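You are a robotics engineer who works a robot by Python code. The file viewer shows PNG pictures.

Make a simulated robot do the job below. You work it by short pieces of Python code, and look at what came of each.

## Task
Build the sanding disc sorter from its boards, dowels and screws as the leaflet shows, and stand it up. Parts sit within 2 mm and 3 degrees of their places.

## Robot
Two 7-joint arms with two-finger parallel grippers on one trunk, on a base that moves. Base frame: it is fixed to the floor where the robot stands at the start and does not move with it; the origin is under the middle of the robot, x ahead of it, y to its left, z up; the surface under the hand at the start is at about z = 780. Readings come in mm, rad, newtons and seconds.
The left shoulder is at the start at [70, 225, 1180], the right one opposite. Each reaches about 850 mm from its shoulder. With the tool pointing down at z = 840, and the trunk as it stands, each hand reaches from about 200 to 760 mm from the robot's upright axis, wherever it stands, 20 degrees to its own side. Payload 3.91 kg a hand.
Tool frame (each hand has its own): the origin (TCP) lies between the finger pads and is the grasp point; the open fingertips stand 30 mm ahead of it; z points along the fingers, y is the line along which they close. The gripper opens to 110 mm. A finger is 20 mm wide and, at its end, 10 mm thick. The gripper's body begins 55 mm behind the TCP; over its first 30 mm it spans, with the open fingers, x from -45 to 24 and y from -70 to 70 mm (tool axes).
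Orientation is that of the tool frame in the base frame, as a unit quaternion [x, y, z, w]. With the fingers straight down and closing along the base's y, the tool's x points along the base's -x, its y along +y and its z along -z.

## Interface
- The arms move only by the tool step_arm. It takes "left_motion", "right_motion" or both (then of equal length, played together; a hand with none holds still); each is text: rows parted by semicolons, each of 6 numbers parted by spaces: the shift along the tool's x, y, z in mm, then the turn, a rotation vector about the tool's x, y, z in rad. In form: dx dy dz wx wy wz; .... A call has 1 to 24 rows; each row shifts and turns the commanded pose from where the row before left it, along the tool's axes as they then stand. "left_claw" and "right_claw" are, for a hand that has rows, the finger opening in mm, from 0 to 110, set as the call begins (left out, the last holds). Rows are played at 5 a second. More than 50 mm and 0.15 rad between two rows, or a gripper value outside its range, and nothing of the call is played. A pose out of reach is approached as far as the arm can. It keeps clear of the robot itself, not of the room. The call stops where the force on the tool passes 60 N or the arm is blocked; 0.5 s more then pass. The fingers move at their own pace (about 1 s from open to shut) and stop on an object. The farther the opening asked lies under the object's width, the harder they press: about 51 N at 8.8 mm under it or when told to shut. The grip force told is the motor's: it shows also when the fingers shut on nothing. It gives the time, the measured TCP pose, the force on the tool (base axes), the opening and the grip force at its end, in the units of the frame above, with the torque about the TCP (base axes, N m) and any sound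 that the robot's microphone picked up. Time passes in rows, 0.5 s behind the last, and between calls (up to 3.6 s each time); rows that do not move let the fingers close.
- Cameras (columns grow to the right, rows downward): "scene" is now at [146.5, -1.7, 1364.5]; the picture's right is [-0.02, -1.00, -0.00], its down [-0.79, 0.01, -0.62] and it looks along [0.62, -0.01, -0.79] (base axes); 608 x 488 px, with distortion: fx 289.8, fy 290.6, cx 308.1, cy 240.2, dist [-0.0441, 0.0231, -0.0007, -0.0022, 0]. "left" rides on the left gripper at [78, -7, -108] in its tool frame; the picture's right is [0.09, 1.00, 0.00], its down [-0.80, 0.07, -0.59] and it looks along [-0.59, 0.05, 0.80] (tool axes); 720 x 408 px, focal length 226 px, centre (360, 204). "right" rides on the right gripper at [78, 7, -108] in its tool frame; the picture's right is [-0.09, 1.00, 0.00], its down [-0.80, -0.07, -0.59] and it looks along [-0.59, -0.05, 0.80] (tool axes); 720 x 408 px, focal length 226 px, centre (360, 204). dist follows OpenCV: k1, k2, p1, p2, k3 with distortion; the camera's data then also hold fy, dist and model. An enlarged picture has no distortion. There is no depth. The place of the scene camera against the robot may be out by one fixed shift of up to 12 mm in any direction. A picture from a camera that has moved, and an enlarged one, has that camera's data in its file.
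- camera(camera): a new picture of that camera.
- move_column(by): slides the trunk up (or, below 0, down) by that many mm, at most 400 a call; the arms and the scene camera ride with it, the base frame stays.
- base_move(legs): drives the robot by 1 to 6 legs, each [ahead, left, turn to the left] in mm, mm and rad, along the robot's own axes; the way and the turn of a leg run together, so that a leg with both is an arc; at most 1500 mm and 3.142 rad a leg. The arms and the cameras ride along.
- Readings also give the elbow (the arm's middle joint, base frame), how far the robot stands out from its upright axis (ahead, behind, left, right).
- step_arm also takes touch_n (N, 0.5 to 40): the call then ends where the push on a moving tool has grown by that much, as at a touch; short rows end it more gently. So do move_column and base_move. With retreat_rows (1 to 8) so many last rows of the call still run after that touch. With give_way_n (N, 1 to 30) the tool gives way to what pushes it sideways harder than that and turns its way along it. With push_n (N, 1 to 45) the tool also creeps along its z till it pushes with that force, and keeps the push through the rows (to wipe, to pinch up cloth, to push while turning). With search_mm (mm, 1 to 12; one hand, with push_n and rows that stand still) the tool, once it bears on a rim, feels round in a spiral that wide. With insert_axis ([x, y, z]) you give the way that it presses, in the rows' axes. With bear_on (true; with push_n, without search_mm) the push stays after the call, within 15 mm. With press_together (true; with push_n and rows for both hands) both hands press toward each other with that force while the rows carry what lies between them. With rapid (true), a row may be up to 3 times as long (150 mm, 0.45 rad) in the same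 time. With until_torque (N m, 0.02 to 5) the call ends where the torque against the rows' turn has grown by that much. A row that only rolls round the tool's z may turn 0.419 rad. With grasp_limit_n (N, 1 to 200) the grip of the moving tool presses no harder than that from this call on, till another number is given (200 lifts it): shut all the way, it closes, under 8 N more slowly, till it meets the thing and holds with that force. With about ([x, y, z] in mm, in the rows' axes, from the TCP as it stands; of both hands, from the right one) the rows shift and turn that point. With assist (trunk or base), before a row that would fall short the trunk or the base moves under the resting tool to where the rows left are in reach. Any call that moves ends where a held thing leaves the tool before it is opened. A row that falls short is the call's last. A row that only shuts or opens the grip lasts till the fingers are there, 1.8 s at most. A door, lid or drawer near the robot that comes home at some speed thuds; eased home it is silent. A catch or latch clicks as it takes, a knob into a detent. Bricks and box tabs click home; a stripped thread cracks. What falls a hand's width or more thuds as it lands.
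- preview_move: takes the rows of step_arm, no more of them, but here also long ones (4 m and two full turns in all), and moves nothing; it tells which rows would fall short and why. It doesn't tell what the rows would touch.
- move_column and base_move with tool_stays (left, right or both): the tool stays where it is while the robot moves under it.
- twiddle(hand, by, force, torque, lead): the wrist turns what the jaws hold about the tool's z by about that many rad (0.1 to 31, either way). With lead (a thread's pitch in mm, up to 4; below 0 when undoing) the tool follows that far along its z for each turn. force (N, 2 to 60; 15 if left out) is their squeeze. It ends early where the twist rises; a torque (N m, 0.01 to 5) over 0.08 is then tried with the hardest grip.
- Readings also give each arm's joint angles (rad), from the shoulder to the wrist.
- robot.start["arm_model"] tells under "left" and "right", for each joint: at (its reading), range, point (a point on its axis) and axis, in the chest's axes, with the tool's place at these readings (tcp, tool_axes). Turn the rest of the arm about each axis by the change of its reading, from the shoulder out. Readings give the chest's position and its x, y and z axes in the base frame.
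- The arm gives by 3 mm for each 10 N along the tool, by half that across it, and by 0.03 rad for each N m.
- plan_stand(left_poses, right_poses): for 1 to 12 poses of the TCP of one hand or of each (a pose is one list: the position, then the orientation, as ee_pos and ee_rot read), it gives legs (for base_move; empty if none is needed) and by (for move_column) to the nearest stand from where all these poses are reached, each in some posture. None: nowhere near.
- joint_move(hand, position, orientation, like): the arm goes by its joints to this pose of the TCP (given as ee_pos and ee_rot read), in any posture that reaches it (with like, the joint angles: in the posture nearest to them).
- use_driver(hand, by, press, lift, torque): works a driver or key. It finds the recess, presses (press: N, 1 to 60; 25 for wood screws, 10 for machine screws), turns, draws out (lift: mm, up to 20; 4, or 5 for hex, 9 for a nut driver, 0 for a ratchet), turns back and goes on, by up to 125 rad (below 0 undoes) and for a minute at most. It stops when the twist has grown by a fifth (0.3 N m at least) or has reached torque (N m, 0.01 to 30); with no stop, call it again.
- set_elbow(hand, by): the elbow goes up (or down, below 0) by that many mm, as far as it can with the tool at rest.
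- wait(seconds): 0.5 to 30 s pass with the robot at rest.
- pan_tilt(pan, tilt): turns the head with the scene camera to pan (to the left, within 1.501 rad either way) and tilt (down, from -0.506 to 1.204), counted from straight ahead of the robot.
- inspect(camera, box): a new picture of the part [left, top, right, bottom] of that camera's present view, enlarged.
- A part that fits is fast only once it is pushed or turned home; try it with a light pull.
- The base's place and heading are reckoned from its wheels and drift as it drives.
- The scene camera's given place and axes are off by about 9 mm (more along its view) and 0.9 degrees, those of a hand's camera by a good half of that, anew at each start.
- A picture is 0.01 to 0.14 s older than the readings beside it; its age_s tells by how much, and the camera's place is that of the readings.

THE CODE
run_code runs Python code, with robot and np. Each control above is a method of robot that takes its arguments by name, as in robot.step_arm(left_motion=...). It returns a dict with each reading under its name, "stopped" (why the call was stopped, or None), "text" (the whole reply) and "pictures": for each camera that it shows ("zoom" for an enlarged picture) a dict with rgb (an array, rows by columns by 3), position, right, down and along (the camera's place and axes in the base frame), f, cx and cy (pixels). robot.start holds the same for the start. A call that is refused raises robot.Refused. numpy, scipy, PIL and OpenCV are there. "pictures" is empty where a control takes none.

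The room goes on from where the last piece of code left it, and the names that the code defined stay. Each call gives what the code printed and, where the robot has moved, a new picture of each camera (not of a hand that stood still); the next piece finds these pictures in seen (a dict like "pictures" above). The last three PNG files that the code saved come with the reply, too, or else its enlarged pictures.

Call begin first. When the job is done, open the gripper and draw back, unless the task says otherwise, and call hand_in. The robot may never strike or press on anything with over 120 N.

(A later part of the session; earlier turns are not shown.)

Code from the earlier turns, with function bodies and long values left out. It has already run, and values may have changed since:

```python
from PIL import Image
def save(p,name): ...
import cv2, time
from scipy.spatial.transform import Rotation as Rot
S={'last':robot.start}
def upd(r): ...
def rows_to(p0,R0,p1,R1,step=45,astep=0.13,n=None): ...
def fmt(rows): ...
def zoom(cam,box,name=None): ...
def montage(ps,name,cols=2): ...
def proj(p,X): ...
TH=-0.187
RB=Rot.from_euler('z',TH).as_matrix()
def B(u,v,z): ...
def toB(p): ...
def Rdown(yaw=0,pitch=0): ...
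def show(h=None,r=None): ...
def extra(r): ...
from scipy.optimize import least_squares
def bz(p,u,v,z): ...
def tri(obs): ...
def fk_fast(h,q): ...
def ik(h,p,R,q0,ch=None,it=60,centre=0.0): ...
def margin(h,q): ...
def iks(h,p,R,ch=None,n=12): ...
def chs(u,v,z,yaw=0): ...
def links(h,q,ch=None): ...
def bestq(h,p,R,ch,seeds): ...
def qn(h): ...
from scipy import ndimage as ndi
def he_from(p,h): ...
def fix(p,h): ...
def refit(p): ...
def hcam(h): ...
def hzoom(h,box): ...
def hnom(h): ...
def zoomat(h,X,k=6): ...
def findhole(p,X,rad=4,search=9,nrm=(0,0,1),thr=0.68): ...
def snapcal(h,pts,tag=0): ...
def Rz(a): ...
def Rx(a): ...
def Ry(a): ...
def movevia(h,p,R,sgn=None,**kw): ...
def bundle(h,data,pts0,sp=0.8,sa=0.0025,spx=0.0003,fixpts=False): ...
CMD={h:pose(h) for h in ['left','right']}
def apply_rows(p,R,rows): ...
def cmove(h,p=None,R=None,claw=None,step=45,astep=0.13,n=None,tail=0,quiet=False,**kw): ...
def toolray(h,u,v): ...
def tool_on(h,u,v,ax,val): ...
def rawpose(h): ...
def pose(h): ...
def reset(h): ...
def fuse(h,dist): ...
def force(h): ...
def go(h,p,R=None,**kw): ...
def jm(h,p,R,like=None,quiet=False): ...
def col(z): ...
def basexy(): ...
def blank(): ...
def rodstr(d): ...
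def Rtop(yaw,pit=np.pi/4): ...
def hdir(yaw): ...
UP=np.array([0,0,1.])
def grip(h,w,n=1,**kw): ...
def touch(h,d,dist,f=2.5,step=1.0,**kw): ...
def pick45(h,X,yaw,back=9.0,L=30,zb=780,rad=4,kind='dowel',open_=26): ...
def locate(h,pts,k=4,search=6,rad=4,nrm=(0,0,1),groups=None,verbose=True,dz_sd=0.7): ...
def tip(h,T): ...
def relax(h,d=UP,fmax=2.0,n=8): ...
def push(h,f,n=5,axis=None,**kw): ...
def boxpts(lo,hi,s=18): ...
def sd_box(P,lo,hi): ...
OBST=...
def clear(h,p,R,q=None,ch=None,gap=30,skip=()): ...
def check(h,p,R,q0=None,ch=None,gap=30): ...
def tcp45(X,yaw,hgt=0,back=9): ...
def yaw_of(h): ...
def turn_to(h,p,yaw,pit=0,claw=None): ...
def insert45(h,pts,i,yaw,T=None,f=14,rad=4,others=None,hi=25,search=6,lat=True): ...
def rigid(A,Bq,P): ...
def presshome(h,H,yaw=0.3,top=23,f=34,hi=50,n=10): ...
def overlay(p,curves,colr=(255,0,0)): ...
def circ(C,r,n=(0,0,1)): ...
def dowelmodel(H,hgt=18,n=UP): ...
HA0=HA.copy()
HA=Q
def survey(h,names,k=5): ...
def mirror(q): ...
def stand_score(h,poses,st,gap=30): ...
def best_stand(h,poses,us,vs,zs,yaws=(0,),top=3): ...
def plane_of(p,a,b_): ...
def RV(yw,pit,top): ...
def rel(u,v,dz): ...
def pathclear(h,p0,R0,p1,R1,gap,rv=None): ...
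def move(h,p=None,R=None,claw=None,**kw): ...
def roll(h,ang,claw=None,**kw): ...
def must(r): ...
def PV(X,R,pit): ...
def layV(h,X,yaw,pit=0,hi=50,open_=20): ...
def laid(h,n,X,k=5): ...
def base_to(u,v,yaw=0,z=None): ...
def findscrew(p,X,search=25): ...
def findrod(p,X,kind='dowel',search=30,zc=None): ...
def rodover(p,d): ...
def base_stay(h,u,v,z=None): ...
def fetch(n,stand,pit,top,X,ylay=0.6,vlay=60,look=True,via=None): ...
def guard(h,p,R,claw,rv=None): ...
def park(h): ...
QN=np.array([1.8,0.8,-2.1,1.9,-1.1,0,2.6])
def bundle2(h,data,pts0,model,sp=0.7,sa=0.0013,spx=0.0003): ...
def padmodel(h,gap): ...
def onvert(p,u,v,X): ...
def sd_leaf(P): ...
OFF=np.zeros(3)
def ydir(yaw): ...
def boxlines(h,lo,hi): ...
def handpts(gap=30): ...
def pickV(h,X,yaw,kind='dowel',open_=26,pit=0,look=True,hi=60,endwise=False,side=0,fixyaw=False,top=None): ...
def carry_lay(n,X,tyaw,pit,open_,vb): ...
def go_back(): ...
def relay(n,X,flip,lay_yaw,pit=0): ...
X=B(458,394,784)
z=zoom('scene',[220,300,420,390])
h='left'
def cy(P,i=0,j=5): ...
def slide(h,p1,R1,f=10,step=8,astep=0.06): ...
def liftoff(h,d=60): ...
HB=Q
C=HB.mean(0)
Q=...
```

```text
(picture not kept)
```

```python
def woodmap(p,s=0.8):
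    im=cv2.GaussianBlur(p['rgb'].astype('float32'),(0,0),s)
    return (im[...,0]-im[...,1])/(im[...,0]+im[...,1]+10)
def bframe(b):
    "b=(u,v,yaw) in the bench frame -> centre (base), axes"
    return B(b[0],b[1],0),hdir(b[2]),ydir(b[2])
def bpts(b,xy,z):
    c,a,n=bframe(b);xy=np.atleast_2d(xy);return c+np.outer(xy[:,0],a)+np.outer(xy[:,1],n)+np.outer(np.broadcast_to(z,len(xy)),UP)
def silh(p,b,dims,n=24,z0=780,th=18):
    c,a,nn=bframe(b);cam_=p['position']-c;out=[];t=np.linspace(-0.88,0.88,n)
    for ax,sg in [(0,1),(0,-1),(1,1),(1,-1)]:
        z=z0 if sg*(cam_@(a,nn)[ax])>dims[ax]/2 else z0+th
        xy=np.zeros((n,2));xy[:,ax]=sg*dims[ax]/2;xy[:,1-ax]=t*dims[1-ax]/2;nm=np.zeros((n,2));nm[:,ax]=sg
        out.append(np.c_[xy,np.full(n,z),nm])
    return np.concatenate(out)
def samp(img,p,P):
    X=P-p['position'];dep=X@p['along'];uv=np.c_[p['cx']+p['f']*(X@p['right'])/dep,p['cy']+p['f']*(X@p['down'])/dep]-0.5
    v=ndi.map_coordinates(img,[uv[:,1],uv[:,0]],order=1,cval=np.nan);v[dep<10]=np.nan;return v
def fitboard(p,b0,dims,rng_=30,arng=0.3,z0=780,th=18,verbose=True):
    w=woodmap(p);wb=np.clip((w-0.0)/0.04,0,1);b=np.array(b0,float);E=silh(p,b,dims,10,z0,th)
    best=(-1e9,b)
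    for da in np.arange(-arng,arng+1e-6,0.04):
        bb=b+[0,0,da];Pi=bpts(bb,E[:,:2]-5*E[:,3:],E[:,2]);Po=bpts(bb,E[:,:2]+5*E[:,3:],E[:,2])
        g=np.arange(-rng_,rng_+1,4.0);D=np.array([(x,y,0) for x in g for y in g]);Db=D@RB.T
        si=samp(wb,p,(Pi[None]+Db[:,None]).reshape(-1,3)).reshape(len(D),-1);so=samp(wb,p,(Po[None]+Db[:,None]).reshape(-1,3)).reshape(len(D),-1)
        sc=np.nansum(si-so,1)-0.01*np.linalg.norm(D,axis=1);k=sc.argmax()
        if sc[k]>best[0]: best=(sc[k],bb+[D[k,0],D[k,1],0])
    b=best[1]
    for W in (8,4,3):
        E=silh(p,b,dims,24,z0,th);ts=np.linspace(-W,W,41);obs=[]
        for e in E:
            pr=samp(w,p,bpts(b,e[:2]+np.outer(ts,e[3:]),e[2]))
            if np.isnan(pr).any(): continue
            i_,o_=pr[:5].mean(),pr[-5:].mean()
            if i_<0.035 or i_-o_<0.06: continue
            k=np.nonzero(pr<(i_+o_)/2)[0][0]
            if k==0: continue
            t=ts[k-1]+(ts[1]-ts[0])*(pr[k-1]-(i_+o_)/2)/(pr[k-1]-pr[k]);obs.append(np.r_[toB(bpts(b,e[:2]+t*e[3:],0)[0])[:2],e[3:],e[2]])
        obs=np.array(obs)
        if len(obs)<15: print('  board not found',len(obs));return None
        def res(x):
            Q=(obs[:,:2]-x[:2])@Rz(x[2])[:2,:2];return np.r_[(Q*obs[:,2:4]).sum(1)-np.abs(obs[:,2:4])@np.array(dims)/2-x[3],x[3]*0.5,(x[:2]-b[:2])*0.01]
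        s=least_squares(res,np.r_[b,0],loss='cauchy',f_scale=0.4);b=s.x[:3]
    cnt=[int(((obs[:,2:4]==k).all(1)&(np.abs(s.fun[:len(obs)])<0.8)).sum()) for k in ([1,0],[-1,0],[0,1],[0,-1])]
    if verbose: print('  board',b.round(3),'edge points',cnt,'grow %.2f'%s.x[3],'mad %.2f'%np.median(np.abs(s.fun)))
    return b
def boardover(p,b,dims,z0=780,th=18):
    xy=np.array([(1,1),(1,-1),(-1,-1),(-1,1),(1,1)])*np.array(dims)/2
    return overlay(p,[bpts(b,xy,z0+th),bpts(b,xy,z0)])
def lookboard(h,b0,dims,**kw):
    xy=np.array([(1,1),(1,-1),(-1,-1),(-1,1)])*(np.array(dims)/2+22);uv=proj(hnom(h),bpts(b0,xy,790))
    lo=np.clip(uv.min(0),0,[720,260]);hi=np.clip(uv.max(0),0,[720,260]);w=min(720,max(hi[0]-lo[0],(hi[1]-lo[1])*720/408,130));hh=w*408/720;c=(lo+hi)/2
    l=int(np.clip(c[0]-w/2,0,720-w));t=int(np.clip(c[1]-hh/2,0,408-hh))
    p=hzoom(h,[l,t,l+int(w),t+int(hh)]) if w<700 else hcam(h)
    b=fitboard(p,b0,dims,**kw);S['lb']=p['rgb'] if b is None else boardover(p,b,dims);return b
bB=lookboard('left',(520,640,0.1),(200,150));Image.fromarray(S['lb']).save('z1.png')
```

```text
board [528.288 627.603   0.032] edge points [20, 23, 21, 21] grow 0.90 mad 0.06
at 758 s; pictures: z1.png
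```

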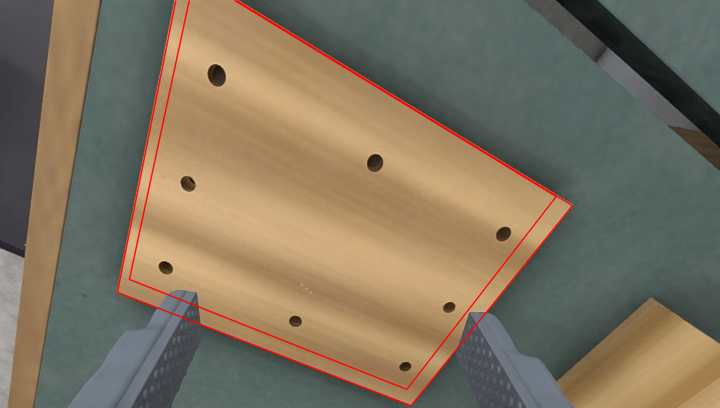

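```python
def predict_push(b,r_b,n_b,d,L,c2):
    "quasi-static sticking push at r_b (board frame) along d (bench 2-vector)"
    b=np.array(b,float);N=20
    for _ in range(N):
        r=Rz(b[2])[:2,:2]@r_b;J=np.array([-r[1],r[0]]);f=np.linalg.solve(np.eye(2)+np.outer(J,J)/c2,d*L/N)
        b+=np.r_[f,J@f/c2]
    return b
def nudge(h,b,dims,r_b,n_b,L,tyaw,c2=None,lead=0.0,zt=784,pit=0):
    "shut fingers push at r_b along the inward normal n_b (board frame), turned by lead"
    c2=c2 or (dims[0]**2+dims[1]**2)/4*0.8
    r_b=np.array(r_b,float);n=Rz(b[2])[:2,:2]@np.array(n_b,float);d=Rz(lead)[:2,:2]@n
    sup=10*(abs(n@[np.cos(tyaw),np.sin(tyaw)])+abs(n@[-np.sin(tyaw),np.cos(tyaw)]))
    c_=toB(bpts(b,r_b,0)[0])[:2];R=Rdown(tyaw,pit);T=lambda x,z:B(*x,z+10*abs(np.sin(pit)))-R[:,2]*30
    s0=c_-n*(sup+8)
    must(turn_to(h,T(s0,825),tyaw,pit,claw=0));r=move(h,T(s0,zt),step=12,touch_n=6,quiet=True)
    if r['stopped']: liftoff(h,40);raise Exception('landed on something')
    must(move(h,T(c_-n*sup,zt),step=8,quiet=True))
    r=move(h,T(c_-n*sup+d*L,zt),step=6,touch_n=14,contact=True,quiet=True);print('  pushed; F',force(h).round(1),r['stopped'])
    move(h,pose(h)[0]-B(*n,0)*7,quiet=True,contact=True);move(h,pose(h)[0]+UP*42,quiet=True,contact=True)
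    return predict_push(b,r_b,n_b,d,L,c2)
def viewboard(h,b,dims,tyaw,z=935,back=15,pit=0,**kw):
    must(turn_to(h,B(b[0],b[1],z)+hdir(tyaw)*back,tyaw,pit));return lookboard(h,b,dims,**kw)
SB=(200,150);ims=[]
for k,(sg,L) in enumerate([(1,50),(-1,80)]):
    pr=nudge('left',bB,SB,(80*sg,75*sg),(0,-sg),L,-1.3,lead=-0.1);print('  predicted',pr.round(3))
    bB=viewboard('left',pr,SB,-1.3,back=40);ims.append(S['lb'])
montage(ims,'m1.png')
```

```text
(close: {'block': 58, 'bolts': 11} )
  pushed; F [0.2 1.8 0.8] None
  predicted [513.568 590.909  -0.126]
  board [517.708 591.529  -0.152] edge points [24, 15, 11, 21] grow 1.10 mad 0.07
  pushed; F [-0.8 -1.7  1.9] None
  predicted [550.928 643.214  -0.417]
  board [547.323 639.627  -0.495] edge points [21, 9, 15, 20] grow 1.02 mad 0.08
at 781 s; pictures: scene, left, m1.png
```

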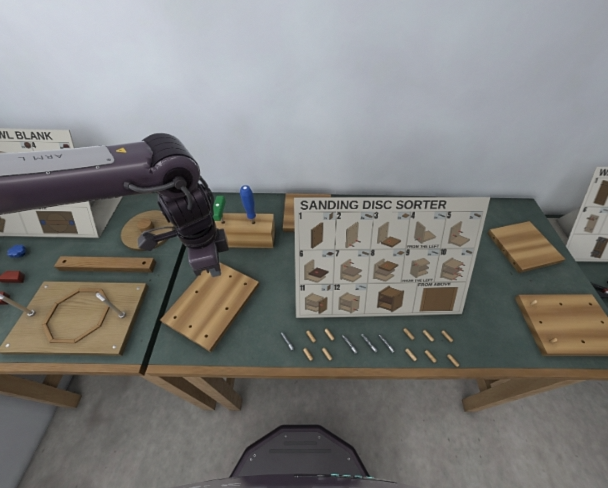

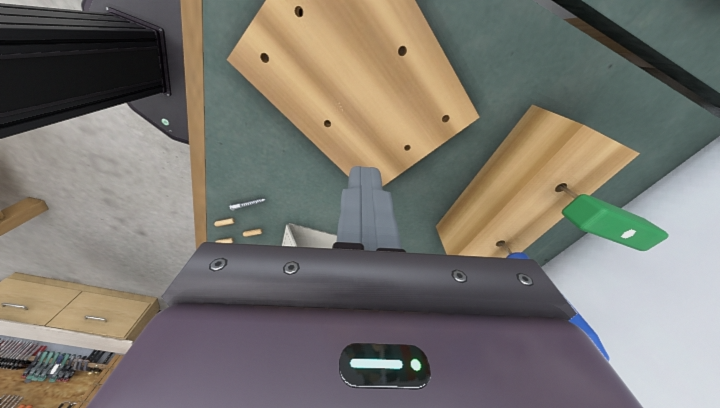

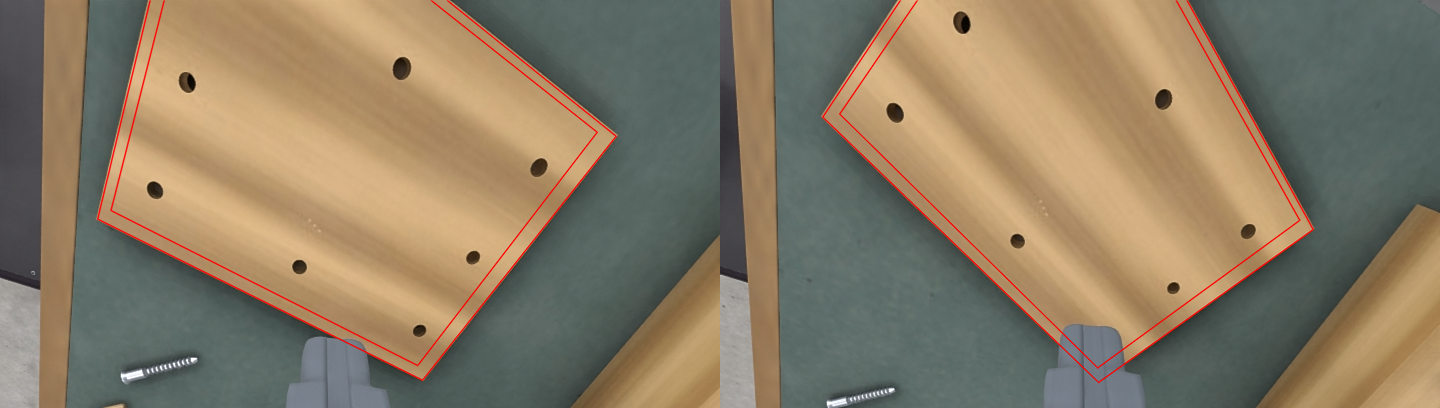

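```python
ims=[]
for k,(sg,L,ty) in enumerate([(1,70,-0.3),(-1,70,-1.0),(1,80,-0.2)]):
    pr=nudge('left',bB,SB,(80*sg,75*sg),(0,-sg),L,ty,lead=-0.12,c2=9500);print('  predicted',pr.round(3))
    bB=viewboard('left',pr,SB,-0.6,back=10,z=945);ims.append(S['lb'])
montage(ims,'m1.png')
```

```text
pushed; F [0.1 1.3 1.1] None
  predicted [503.115 610.514  -0.754]
  board [505.103 607.507  -0.762] edge points [12, 10, 24, 22] grow 0.74 mad 0.07
  pushed; F [-1.5 -1.   1.2] None
  predicted [555.418 623.948  -1.021]
  board [548.902 626.047  -1.059] edge points [17, 12, 21, 19] grow 0.93 mad 0.09
  (close: {'block': 33, 'drivers': 21, 'green': 10} )
  (close: {'block': 20, 'drivers': 22, 'green': 9} )
  pushed; F [ 1.1 -0.6  0.7] None
  predicted [489.21  625.073  -1.359]
  board [493.492 620.634  -1.384] edge points [24, 20, 16, 20] grow 0.62 mad 0.06
at 815 s; pictures: scene, left, m1.png
```

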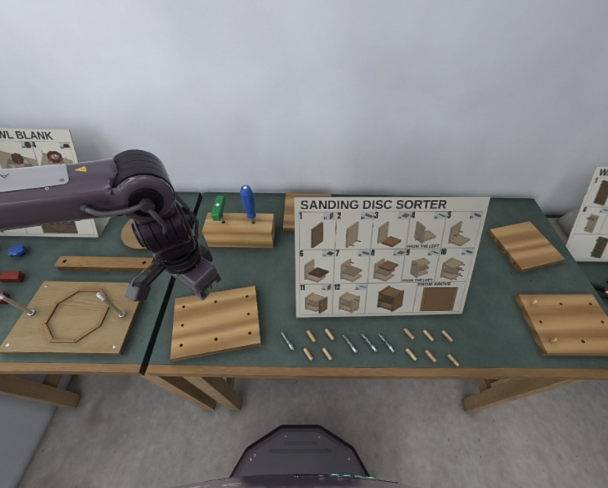

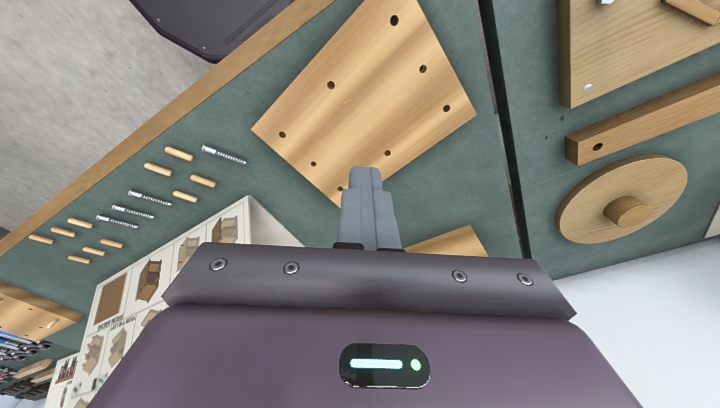

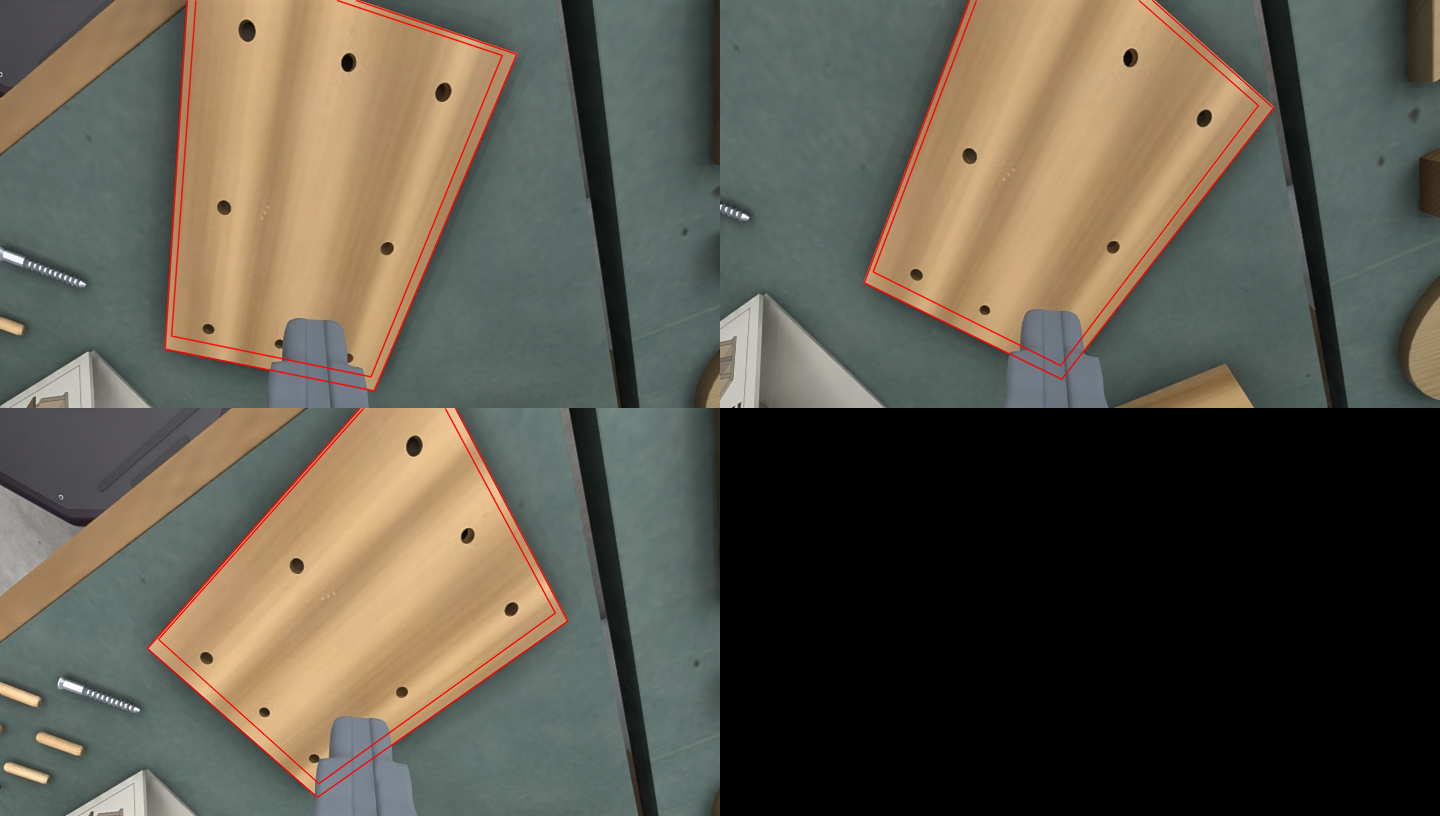

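```python
pr=nudge('left',bB,SB,(80,75),(0,-1),38,-0.2,lead=-0.08,c2=9000)
bB=viewboard('left',pr,SB,-0.6,back=10,z=945)
h='left'
must(move(h,rel(420,230,-215),quiet=True));must(turn_to(h,rel(440,230,-175),-np.pi/2,0.0))
base_to(280,412,z=1320)
must(move(h,B(835,600,1130),Rdown(-np.pi/2,0),claw=100,quiet=True))
base_to(280,130)
print(qn(h),toB(pose(h)[0]))
SS=(150,150)
must(move(h,B(835,330,1060),quiet=True))
bL2=lookboard(h,(857,395,0),SS);i1=S['lb']
bD=lookboard(h,(845,190,0),SS);i2=S['lb']
montage([i1,i2],'m1.png')
```

```text
pushed; F [ 1.4 -0.   1. ] None
  board [468.6   623.574  -1.537] edge points [24, 21, 16, 7] grow 0.62 mad 0.05
base [275.934 413.508  -0.005]
base [285.676 128.043  -0.007]
[ 2.117  0.478 -2.199  1.47  -1.262  0.511  0.927] [ 839.961  317.799 1129.3  ]
  board [856.153 397.333  -0.024] edge points [22, 19, 0, 24] grow 0.93 mad 0.05
  board [839.192 184.482  -0.045] edge points [24, 24, 24, 24] grow -0.00 mad 0.14
at 837 s; pictures: scene, right, left, m1.png
```

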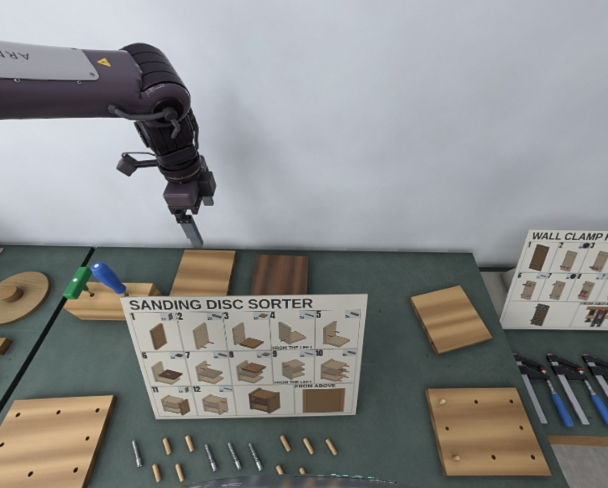

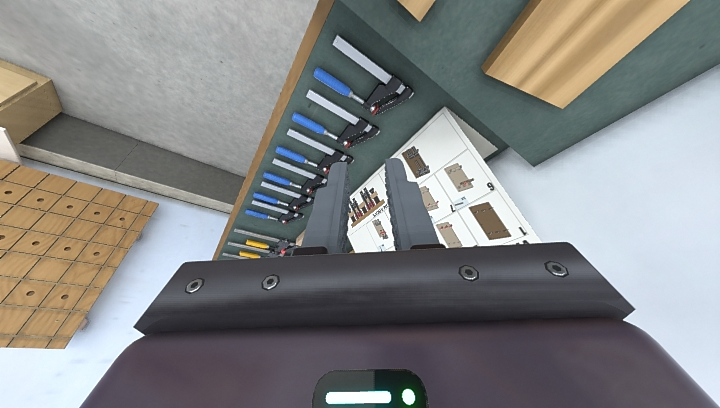

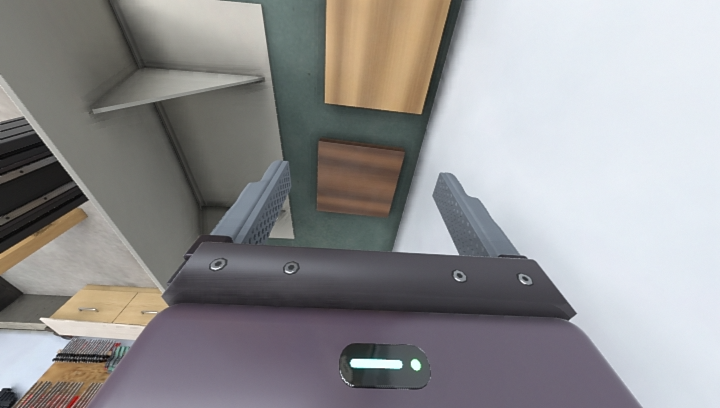

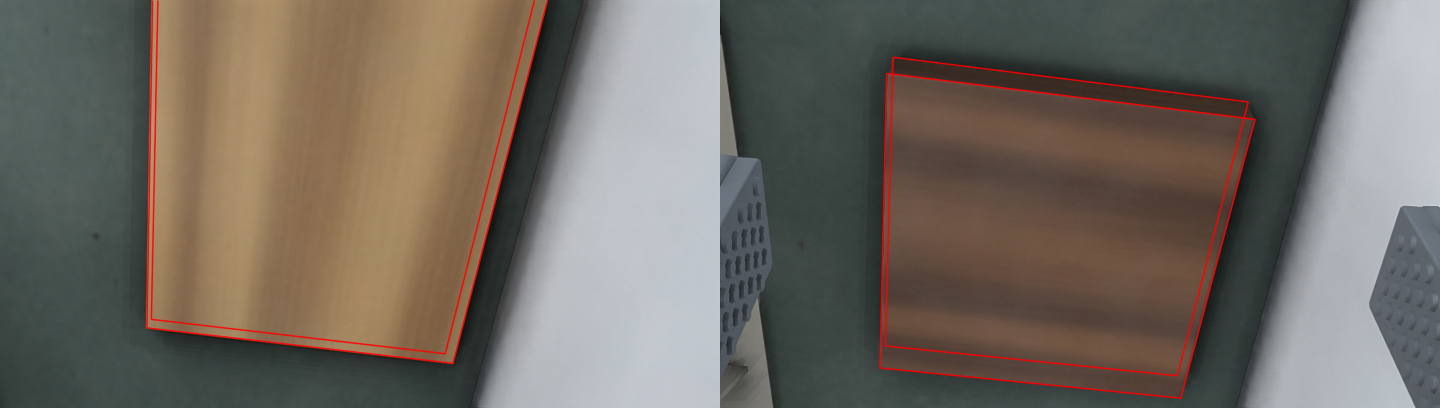

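```python
def shove(h,b,dims,n_b,way,flip=False,pit=0,gap=90,zt=784,step=7,lat=0.0,pre=7,hi=825,lift=45):
    "two spread fingertips push the edge whose inward normal is n_b; way: board poses. flip: camera leads"
    n_b=np.array(n_b,float);half=abs(n_b)@np.array(dims)/2;an=np.arctan2(n_b[1],n_b[0]);t_b=np.array([-n_b[1],n_b[0]])
    def T(bb,back=0,z=zt):
        ty=bb[2]+an+(np.pi if flip else 0);R=Rdown(ty,pit);zz=R[:,2];s=np.linalg.norm(zz[:2]);n=hdir(bb[2]+an);lean=-(zz@n)
        ex=10*np.sqrt(1-s*s)+max(0,lean)*(798-zt)
        return bpts(bb,-n_b*(half+ex+back)+t_b*lat,z+10*s)[0]-zz*30,R,ty
    P,R,ty=T(b,pre,hi);must(turn_to(h,P,ty,pit,claw=gap))
    r=move(h,T(b,pre)[0],step=12,touch_n=6,quiet=True)
    if r['stopped']: liftoff(h,40);raise Exception('landed on something')
    for bb in way:
        P,R,ty=T(np.array(bb,float));r=move(h,P,R,step=step,astep=0.03,touch_n=12,contact=True,quiet=True)
        if r['stopped'] or 'out of reach' in r['text']: print('  stopped at',toB(pose(h)[0]));break
    print('  shoved; F',force(h).round(1))
    n=hdir(bb[2]+an);move(h,pose(h)[0]-n*6,quiet=True,contact=True);move(h,pose(h)[0]+UP*lift,quiet=True,contact=True)
h='left'
must(move(h,B(835,380,1130),quiet=True));base_to(280,20);must(move(h,B(835,290,1000),quiet=True))
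bD=lookboard(h,bD,SS)
shove(h,bD,SS,(0,-1),[(835,140,-0.03),(822,0,0)])
must(move(h,B(825,110,960),quiet=True));bD=lookboard(h,(822,0,0),SS);Image.fromarray(S['lb']).save('z1.png');print(qn(h))
```

```text
base [278.518  24.405  -0.007]
  board [840.322 184.431  -0.045] edge points [24, 24, 24, 24] grow 0.09 mad 0.11
  (close: {'leaf': 31, 'wall': 48, 'bench': 4} )
  (close: {'leaf': 31, 'wall': 55, 'bench': 4} )
  (close: {'leaf': 24, 'wall': 59, 'bench': 4} )
  shoved; F [-0.1  0.5 -0.2]
  board [832.693   0.493   0.001] edge points [24, 24, 24, 24] grow -0.09 mad 0.09
[ 1.59   0.295 -1.939  1.281 -1.223  0.115  1.009]
at 857 s; pictures: scene, right, left, z1.png
```

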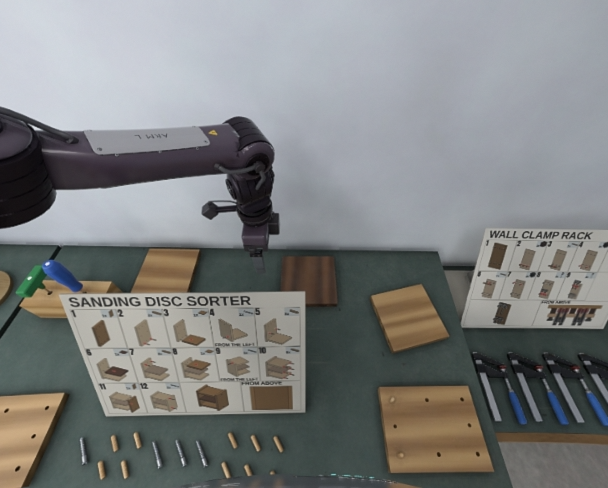

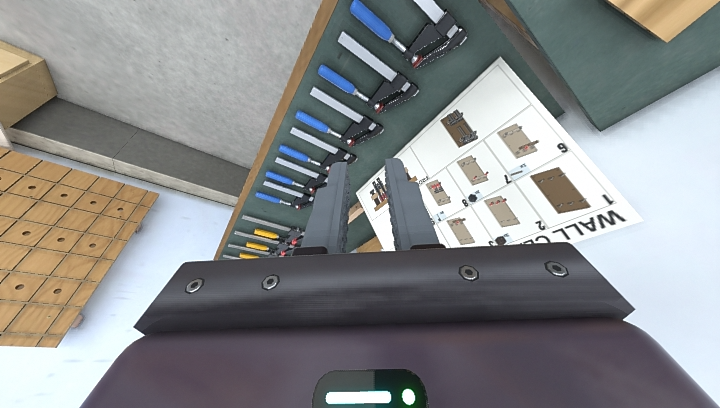

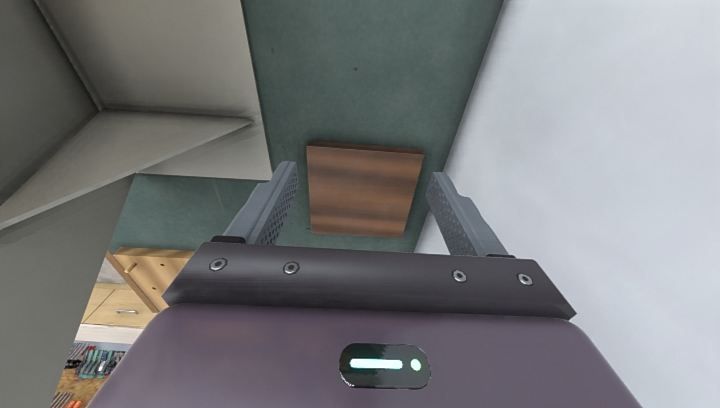

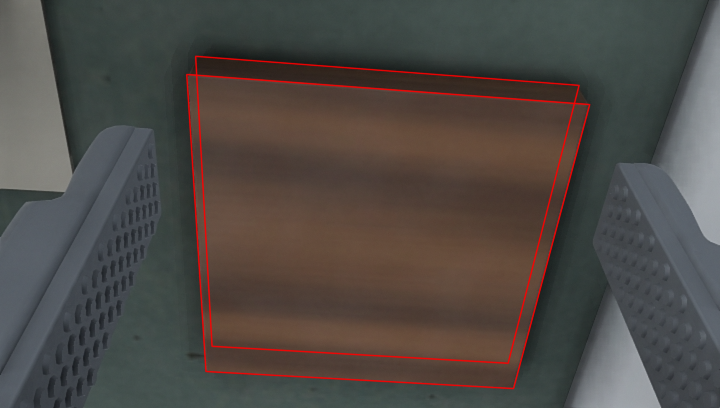

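```python
def steer(b,n_b,legs):
    "legs: (length, end yaw); returns board poses when it moves along its own normal"
    b=np.array(b,float);out=[]
    for L,y1 in legs:
        for k in range(10):
            dy=(y1-b[2])/(10-k);b[2]+=dy/2;b[:2]+=Rz(b[2])[:2,:2]@np.array(n_b,float)*L/10;b[2]+=dy/2
        out.append(b.copy())
    return out
h='left'
must(move(h,B(835,200,1130),quiet=True));base_to(280,200);must(move(h,B(845,470,1100),quiet=True));must(move(h,B(850,480,1000),quiet=True))
bL2=lookboard(h,bL2,SS)
way=steer(bL2,(0,-1),[(75,-0.2),(60,-0.2),(80,0)]);print(way)
shove(h,bL2,SS,(0,-1),way)
must(move(h,B(830,290,960),quiet=True));bL2=lookboard(h,way[-1],SS);Image.fromarray(S['lb']).save('z1.png')
```

```text
base [281.518 201.653  -0.003]
  board [856.318 398.978  -0.025] edge points [24, 24, 24, 24] grow 0.70 mad 0.32
[array([847.925, 324.545,  -0.2  ]), array([836.005, 265.741,  -0.2  ]), array([828.032, 186.272,   0.   ])]
  (close: {'wall': 34, 'drivers': 30, 'block': 7, 'bench': 45, 'green': 57} )
  (close: {'leaf': 45, 'wall': 34, 'bench': 4, 'block': 7, 'drivers': 30, 'green': 50} )
Traceback (most recent call last):
  File "code74", line 13, in shove
    P,R,ty=T(np.array(bb,float));r=move(h,P,R,step=step,astep=0.03,touch_n=12,contact=True,quiet=True)
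                                   ~~~~^^^^^^^^^^^^^^^^^^^^^^^^^^^^^^^^^^^^^^^^^^^^^^^^^^^^^^^^^^^^^^^
  File "code42", line 19, in move
    if np.linalg.norm(p-p0)>8 or np.linalg.norm(R-R0)>0.05: guard(h,p,R,claw)
                                                            ~~~~~^^^^^^^^^^^^
  File "code49", line 4, in guard
    _guard(h,p,R,claw,rv)
    ~~~~~~^^^^^^^^^^^^^^^
  File "code42", line 15, in guard
    if w and min(w.values())<4: raise Exception('path too close: %s to %s'%(w,toB(p).round()))
                                ^^^^^^^^^^^^^^^^^^^^^^^^^^^^^^^^^^^^^^^^^^^^^^^^^^^^^^^^^^^^^^
Exception: path too close: {'leaf': 36, 'wall': 25, 'bench': 3, 'block': 30} to [865. 408. 814.]
at 866 s; pictures: scene, right, left, 1086_zoom.png
```

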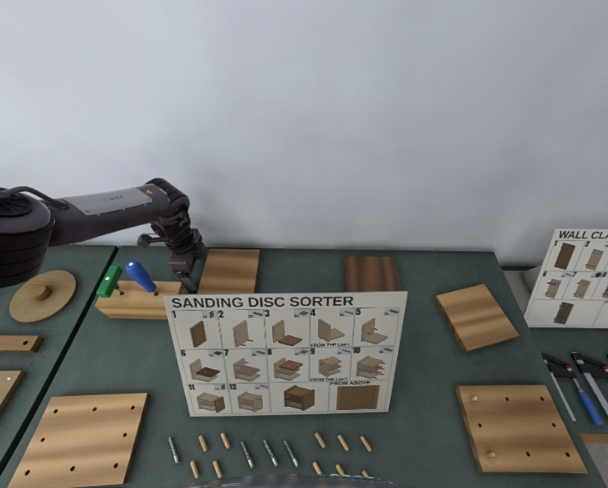

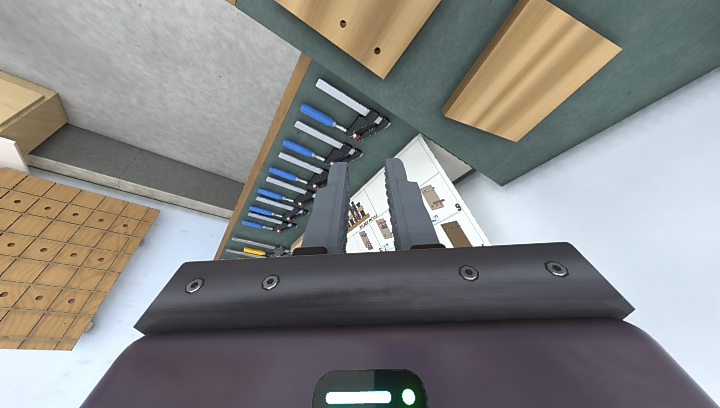

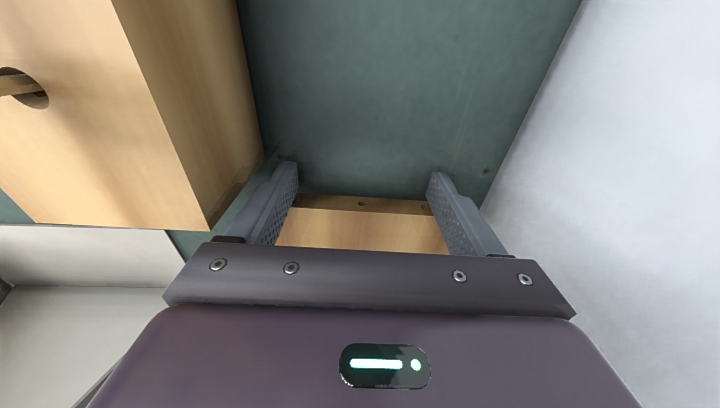

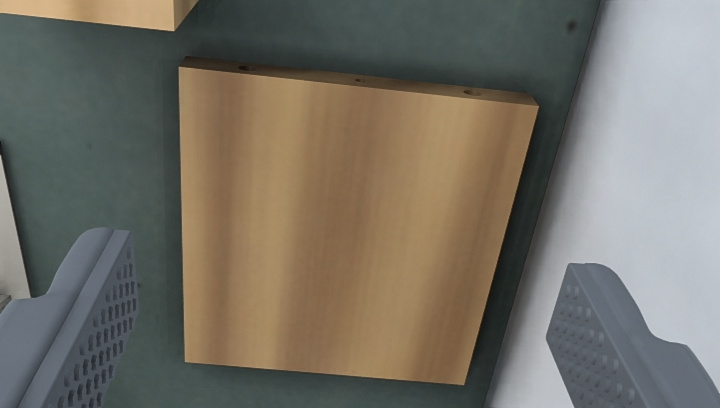

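```python
def clear(h,p,R,q=None,ch=None,gap=30,skip=()):
    HP=handpts(gap);P=(p+HP@R.T)@RB;out={};A=None;body=HP[:,2]<-54
    if q is not None:
        L=links(h,q,ch);fl=toB(p-R[:,2]*135)
        segs=[(L[0],L[1],62),(L[1],L[2],55),(L[2],L[3],50),(L[3],fl,45)]
        A=np.concatenate([np.linspace(a,b_,10) for a,b_,_ in segs]);rad=np.repeat([s_[2] for s_ in segs],10)
    for n in ['leaf']+list(OBST):
        if n in skip: continue
        f=sd_leaf if n=='leaf' else (lambda X:sd_box(X-OFF,*OBST[n]))
        d=f(P[body] if (n=='bench' or n.startswith('asm')) else P).min()
        if A is not None: d=min(d,(f(A)-rad).min())
        if d<60: out[n]=int(d)
    return out
shove(h,bL2,SS,(0,-1),way,hi=790)
must(move(h,B(830,290,960),quiet=True));bL2=lookboard(h,way[-1],SS);Image.fromarray(S['lb']).save('z1.png')
```

```text
shoved; F [-0.9  0.6  1. ]
  board [828.703 186.708   0.003] edge points [24, 24, 24, 24] grow 0.44 mad 0.19
at 881 s; pictures: scene, left, z1.png
```

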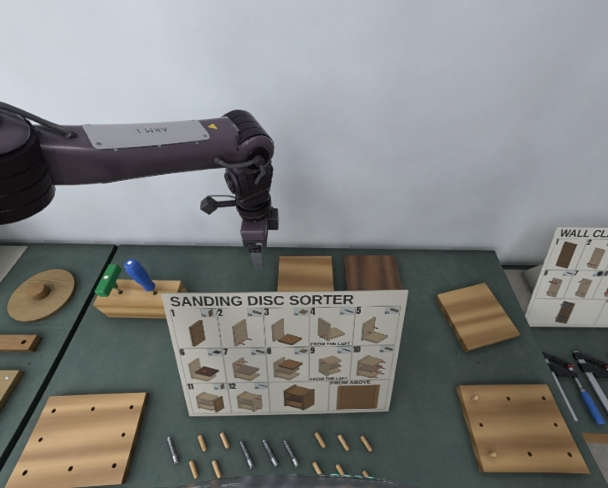

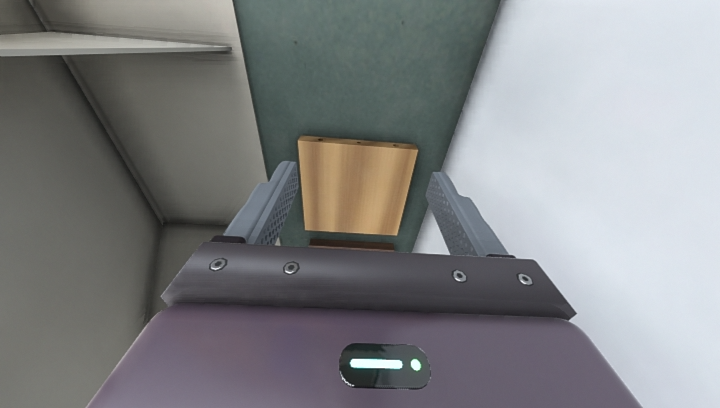

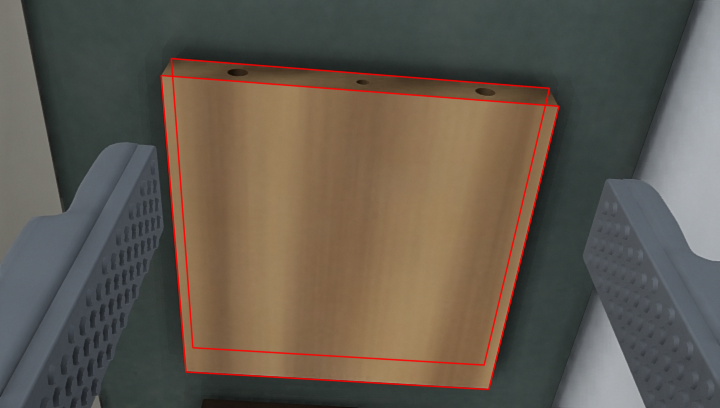

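```python
def park2(h,dz=-250,yaw=0.2):
    sg=1 if h=='left' else -1
    must(turn_to(h,rel(320,sg*370,dz),sg*yaw*(1 if abs(yaw)<1 else -1),0.2));print(h,'parked',qn(h))
h='left'
must(move(h,B(830,330,1130),quiet=True));base_to(150,100);must(move(h,rel(430,330,-190),quiet=True));park2('left',-220)
base_to(150,0,z=1290)
must(move('right',rel(370,-330,-270),Rdown(-0.1,0.2),quiet=True));print(qn('right'))
jm('right',B(620,-240,1000),Rdown(0,0),like=QN)
must(move('right',B(500,-240,950),claw=110,quiet=True))
Q,obs,_=locate('right',HA,search=15);OFF=toB(Q.mean(0)-HA0.mean(0));OFF[2]=0;HA=Q;print(OFF)
bA=lookboard('right',(*toB(HA.mean(0))[:2],0),(150,200));i1=S['lb']
must(move('right',B(700,-230,960),quiet=True));bL1=lookboard('right',(739,-241,0.245),SS);i2=S['lb']
p=hcam('right');montage([i1,i2],'m1.png')
```

```text
base [149.29   97.963  -0.007]
Traceback (most recent call last):
  File "code30", line 10, in turn_to
    return go(h,p,Rdown(yaw,pit),claw=claw,quiet=True)
  File "code21", line 41, in go
    r=move(h,p,R,quiet=True,**kw)
  File "code42", line 19, in move
    if np.linalg.norm(p-p0)>8 or np.linalg.norm(R-R0)>0.05: guard(h,p,R,claw)
                                                            ~~~~~^^^^^^^^^^^^
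  File "code49", line 12, in guard
    if 'every row is in reach' not in t: raise Exception('to %s: %s'%(toB(p).round(),t))
                                         ^^^^^^^^^^^^^^^^^^^^^^^^^^^^^^^^^^^^^^^^^^^^^^^
Exception: to [ 469.  468. 1100.]: left hand would fall short: row 2, 3 (row 2: joint 3, 5 at its end (1 is at the shoulder); short by 27.0 mm and 0.052 rad; another posture of the arm reaches the last pose; with assist the robot looks for a place from which the rows are in reach)
at 888 s; pictures: scene, right, left
```

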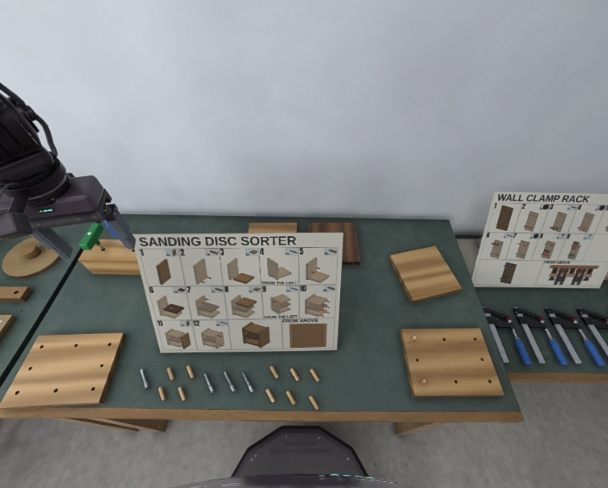

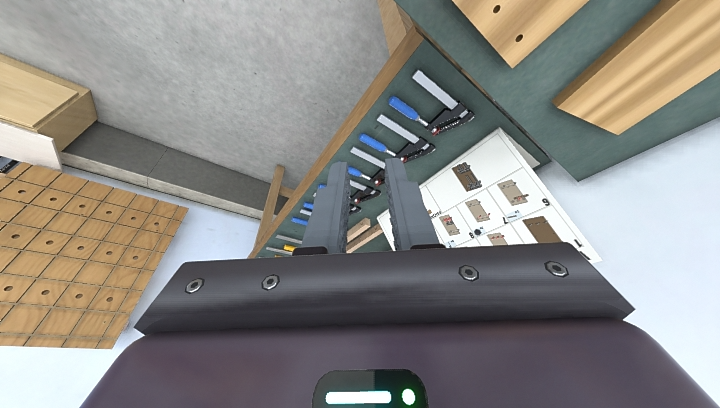

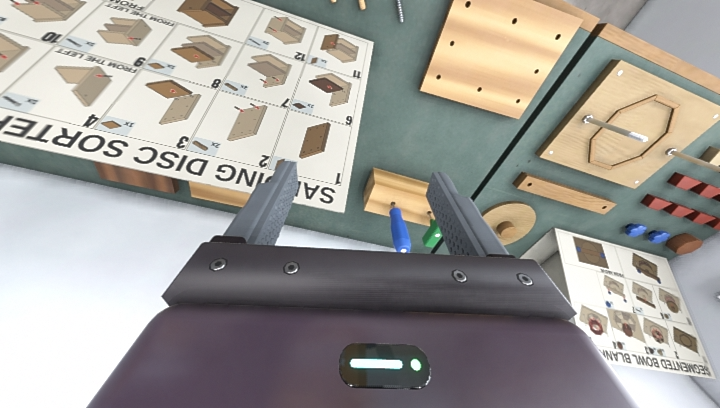

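```python
base_to(150,0)
must(move('right',rel(370,-330,-270),Rdown(-0.1,0.2),quiet=True));print(qn('right'))
jm('right',B(600,-240,1020),Rdown(0,0),like=QN)
must(move('right',B(500,-240,950),claw=110,quiet=True))
Q,obs,_=locate('right',HA,search=15);OFF=toB(Q.mean(0)-HA0.mean(0));OFF[2]=0;HA=Q;print(OFF)
bA=lookboard('right',(*toB(HA.mean(0))[:2],0),(150,200));i1=S['lb']
must(move('right',B(700,-230,960),quiet=True));bL1=lookboard('right',(739,-241,0.245),SS);i2=S['lb']
p=hcam('right');montage([i1,i2],'m1.png')
```

```text
base [148.188  -0.56   -0.003]
[ 1.276  1.499 -1.3    2.307 -1.442 -0.195  2.463]
right p [ 600.1 -239.4 1020.1] z [-0.002 -0.    -1.   ] y [-0.001  1.    -0.   ] F [-0.6 -0.9  0.3] M [ 0.   -0.01  0.02] gap 22.3 0.1
   q [ 1.843  0.894 -2.037  1.895 -1.279  0.08   2.541]
  holes [1, 3, 2, 4, 6, 7] shift [-11.41  -7.43  -0.47] yaw -0.0150 rms 0.22 r [3.88, 3.6, 3.89, 3.61, 3.9, 3.91]
[-10.884  -8.371   0.   ]
  board [ 481.483 -253.623   -0.005] edge points [24, 12, 24, 24] grow 0.20 mad 0.05
  board [ 724.557 -255.315    0.236] edge points [24, 24, 24, 24] grow 0.56 mad 0.05
at 898 s; pictures: scene, right, left, m1.png
```

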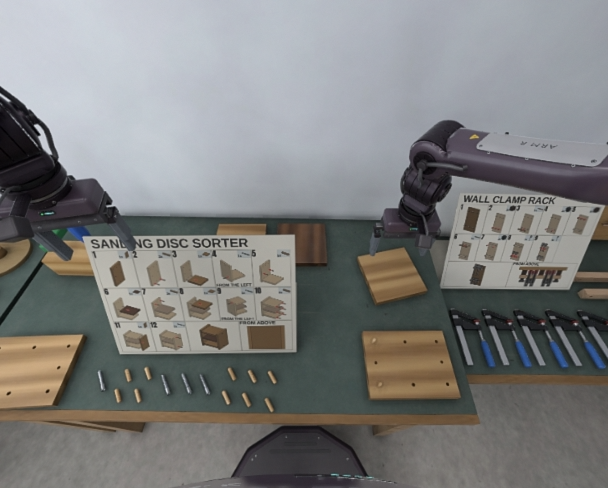

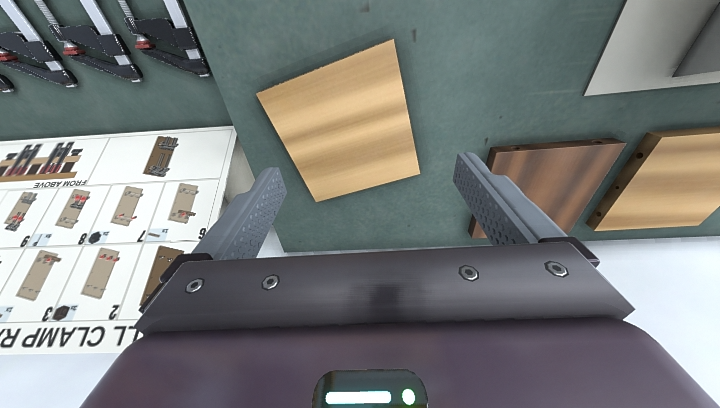

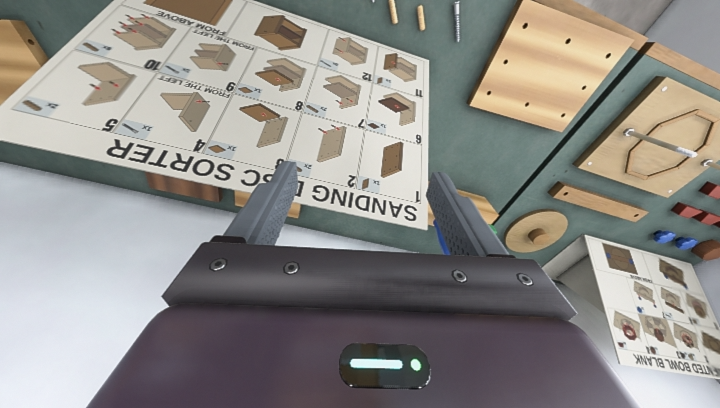

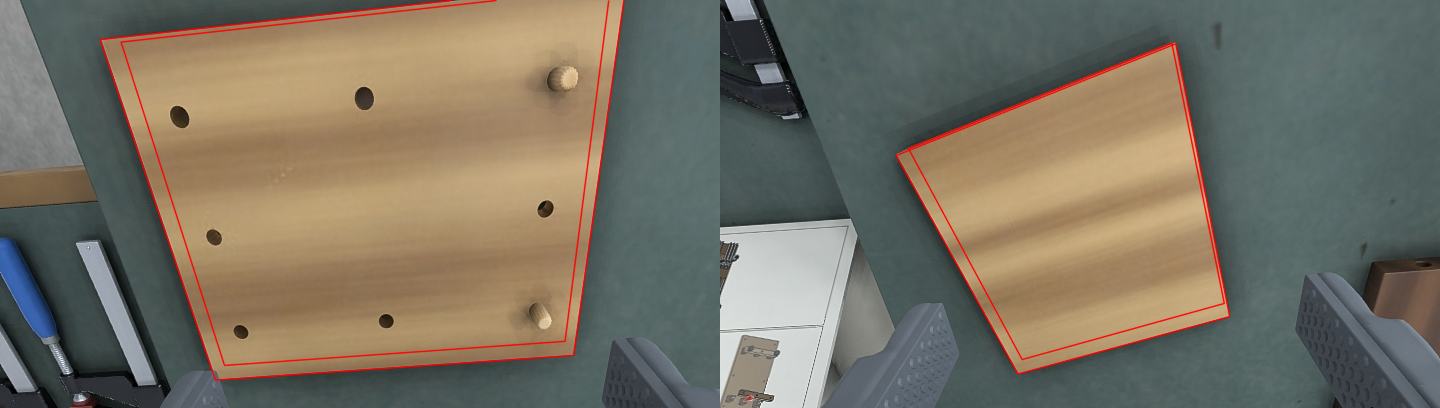

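```python
CORR=[0.0,np.zeros(3)]
def cw(p): return Rz(CORR[0])@np.array(p,float)+CORR[1]
def rawpose(h):
    r=S['last']; return cw(r[h+'_ee_pos']), Rz(CORR[0])@Rot.from_quat(r[h+'_ee_rot']).as_matrix()
def chest(r=None):
    r=r or S['last']; return cw(r['chest position']),Rz(CORR[0])@np.array(r['chest axes']).T
def basexy():
    x,y,th=S['last']['robot x, y, heading'];b_=toB(cw([x,y,0]));return np.array([b_[0],b_[1],th+CORR[0]-TH])
def jm(h,p,R,like=None,quiet=False):
    kw={} if like is None else dict(like=[float(x) for x in like]);Ri=Rz(-CORR[0])
    r=upd(robot.joint_move(hand=h,position=[float(x) for x in Ri@(p-CORR[1])],orientation=[float(x) for x in Rot.from_matrix(Ri@R).as_quat()],**kw)); extra(r); reset(h)
    if not quiet: show(h); print('   q',qn(h))
    return r
def show(h=None,r=None):
    r=S['last']
    for hh in ([h] if h else ['left','right']):
        p,R=rawpose(hh);R=RB.T@R
        print(hh,'p',toB(p).round(1),'z',R[:,2],'y',R[:,1],'F',toB(r[hh+'_contact_force']).round(1),'M',toB(r[hh+'_moment']).round(2),'gap',r[hh+'_finger_gap'],r[hh+'_finger_force'])
def correct(th,seen_pt,true_pt):
    "turn my world by th, such that seen_pt comes to true_pt"
    Rr=Rz(th);t=np.r_[(true_pt-Rr@seen_pt)[:2],0]
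    CORR[0]+=th;CORR[1]=Rr@CORR[1]+t
    for h in CMD: CMD[h]=(Rr@CMD[h][0]+t,Rr@CMD[h][1])
    return lambda P:np.array(P)@Rr.T+t
def matedge(p,line='front'):
    "points of the mat's front edge (mat against the wooden strip)"
    w=woodmap(p);out=[]
    for v in np.arange(-370,750,10.):
        ts=np.linspace(-22,22,89);pr=samp(w,p,np.array([B(388+t,v,780) for t in ts]))
        if np.isnan(pr).any() or np.linalg.norm(B(388,v,780)-p['position'])>520: continue
        wd=pr>0.03;k=np.nonzero(wd)[0]
        if len(k)<16 or k[-1]>76: continue
        k=k[-1]
        if pr[k+4:].mean()<-0.035 and pr[k+4:].max()<0 and wd[k-14:k].all(): out.append((v,388+ts[k]+0.25))
    out=np.array(out)
    if len(out)<6: return None
    s=least_squares(lambda x:x[0]+x[1]*(out[:,0]-out[:,0].mean())-out[:,1],[388,0],loss='cauchy',f_scale=0.5)
    return dict(u=round(s.x[0],1),v=out[:,0].mean().round(),slope=round(s.x[1],4),n=len(out),span=np.ptp(out[:,0]))
a,b_=HA0-HA0.mean(0),HA-HA.mean(0);dth=np.arctan2((b_[:,0]*a[:,1]-b_[:,1]*a[:,0]).sum(),(a[:,:2]*b_[:,:2]).sum());print(dth)
must(move('right',B(450,-130,980),Rdown(0,0),quiet=True));p=hcam('right');e=matedge(p);print(e)
```

```text
0.014356354113059445
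Traceback (most recent call last):
  File "code79", line 41, in <module>
    must(move('right',B(450,-130,980),Rdown(0,0),quiet=True));p=hcam('right');e=matedge(p);print(e)
         ~~~~^^^^^^^^^^^^^^^^^^^^^^^^^^^^^^^^^^^^^^^^^^^^^^^
  File "code42", line 19, in move
    if np.linalg.norm(p-p0)>8 or np.linalg.norm(R-R0)>0.05: guard(h,p,R,claw)
                                                            ~~~~~^^^^^^^^^^^^
  File "code49", line 12, in guard
    if 'every row is in reach' not in t: raise Exception('to %s: %s'%(toB(p).round(),t))
                                         ^^^^^^^^^^^^^^^^^^^^^^^^^^^^^^^^^^^^^^^^^^^^^^^
Exception: to [ 450. -130.  980.]: right hand would fall short: row 7 (row 7: joint 5, 7 at its end (1 is at the shoulder); short by 20.0 mm and 0.0 rad; another posture of the arm reaches the last pose; with assist the robot looks for a place from which the rows are in reach)
at 898 s; pictures: scene
```

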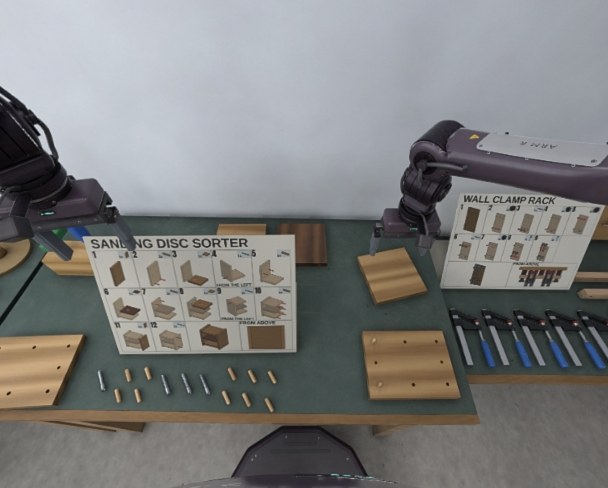

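```python
must(move('right',B(470,-100,950),Rdown(0.5,0),quiet=True));p=hcam('right');e=matedge(p);print(e)
im=overlay(p,[[B(388,-384,780),B(388,400,780)],[B(370,-384,778),B(370,400,778)],[B(370,-384,780),B(900,-384,780)],[B(514,400,780),B(514,22,780),B(714,22,780)]])
Image.fromarray(im).save('z1.png')
```

```text
{'u': np.float64(383.5), 'v': np.float64(104.0), 'slope': np.float64(0.0163), 'n': 38, 'span': np.float64(410.0)}
at 900 s; pictures: scene, right, z1.png
```

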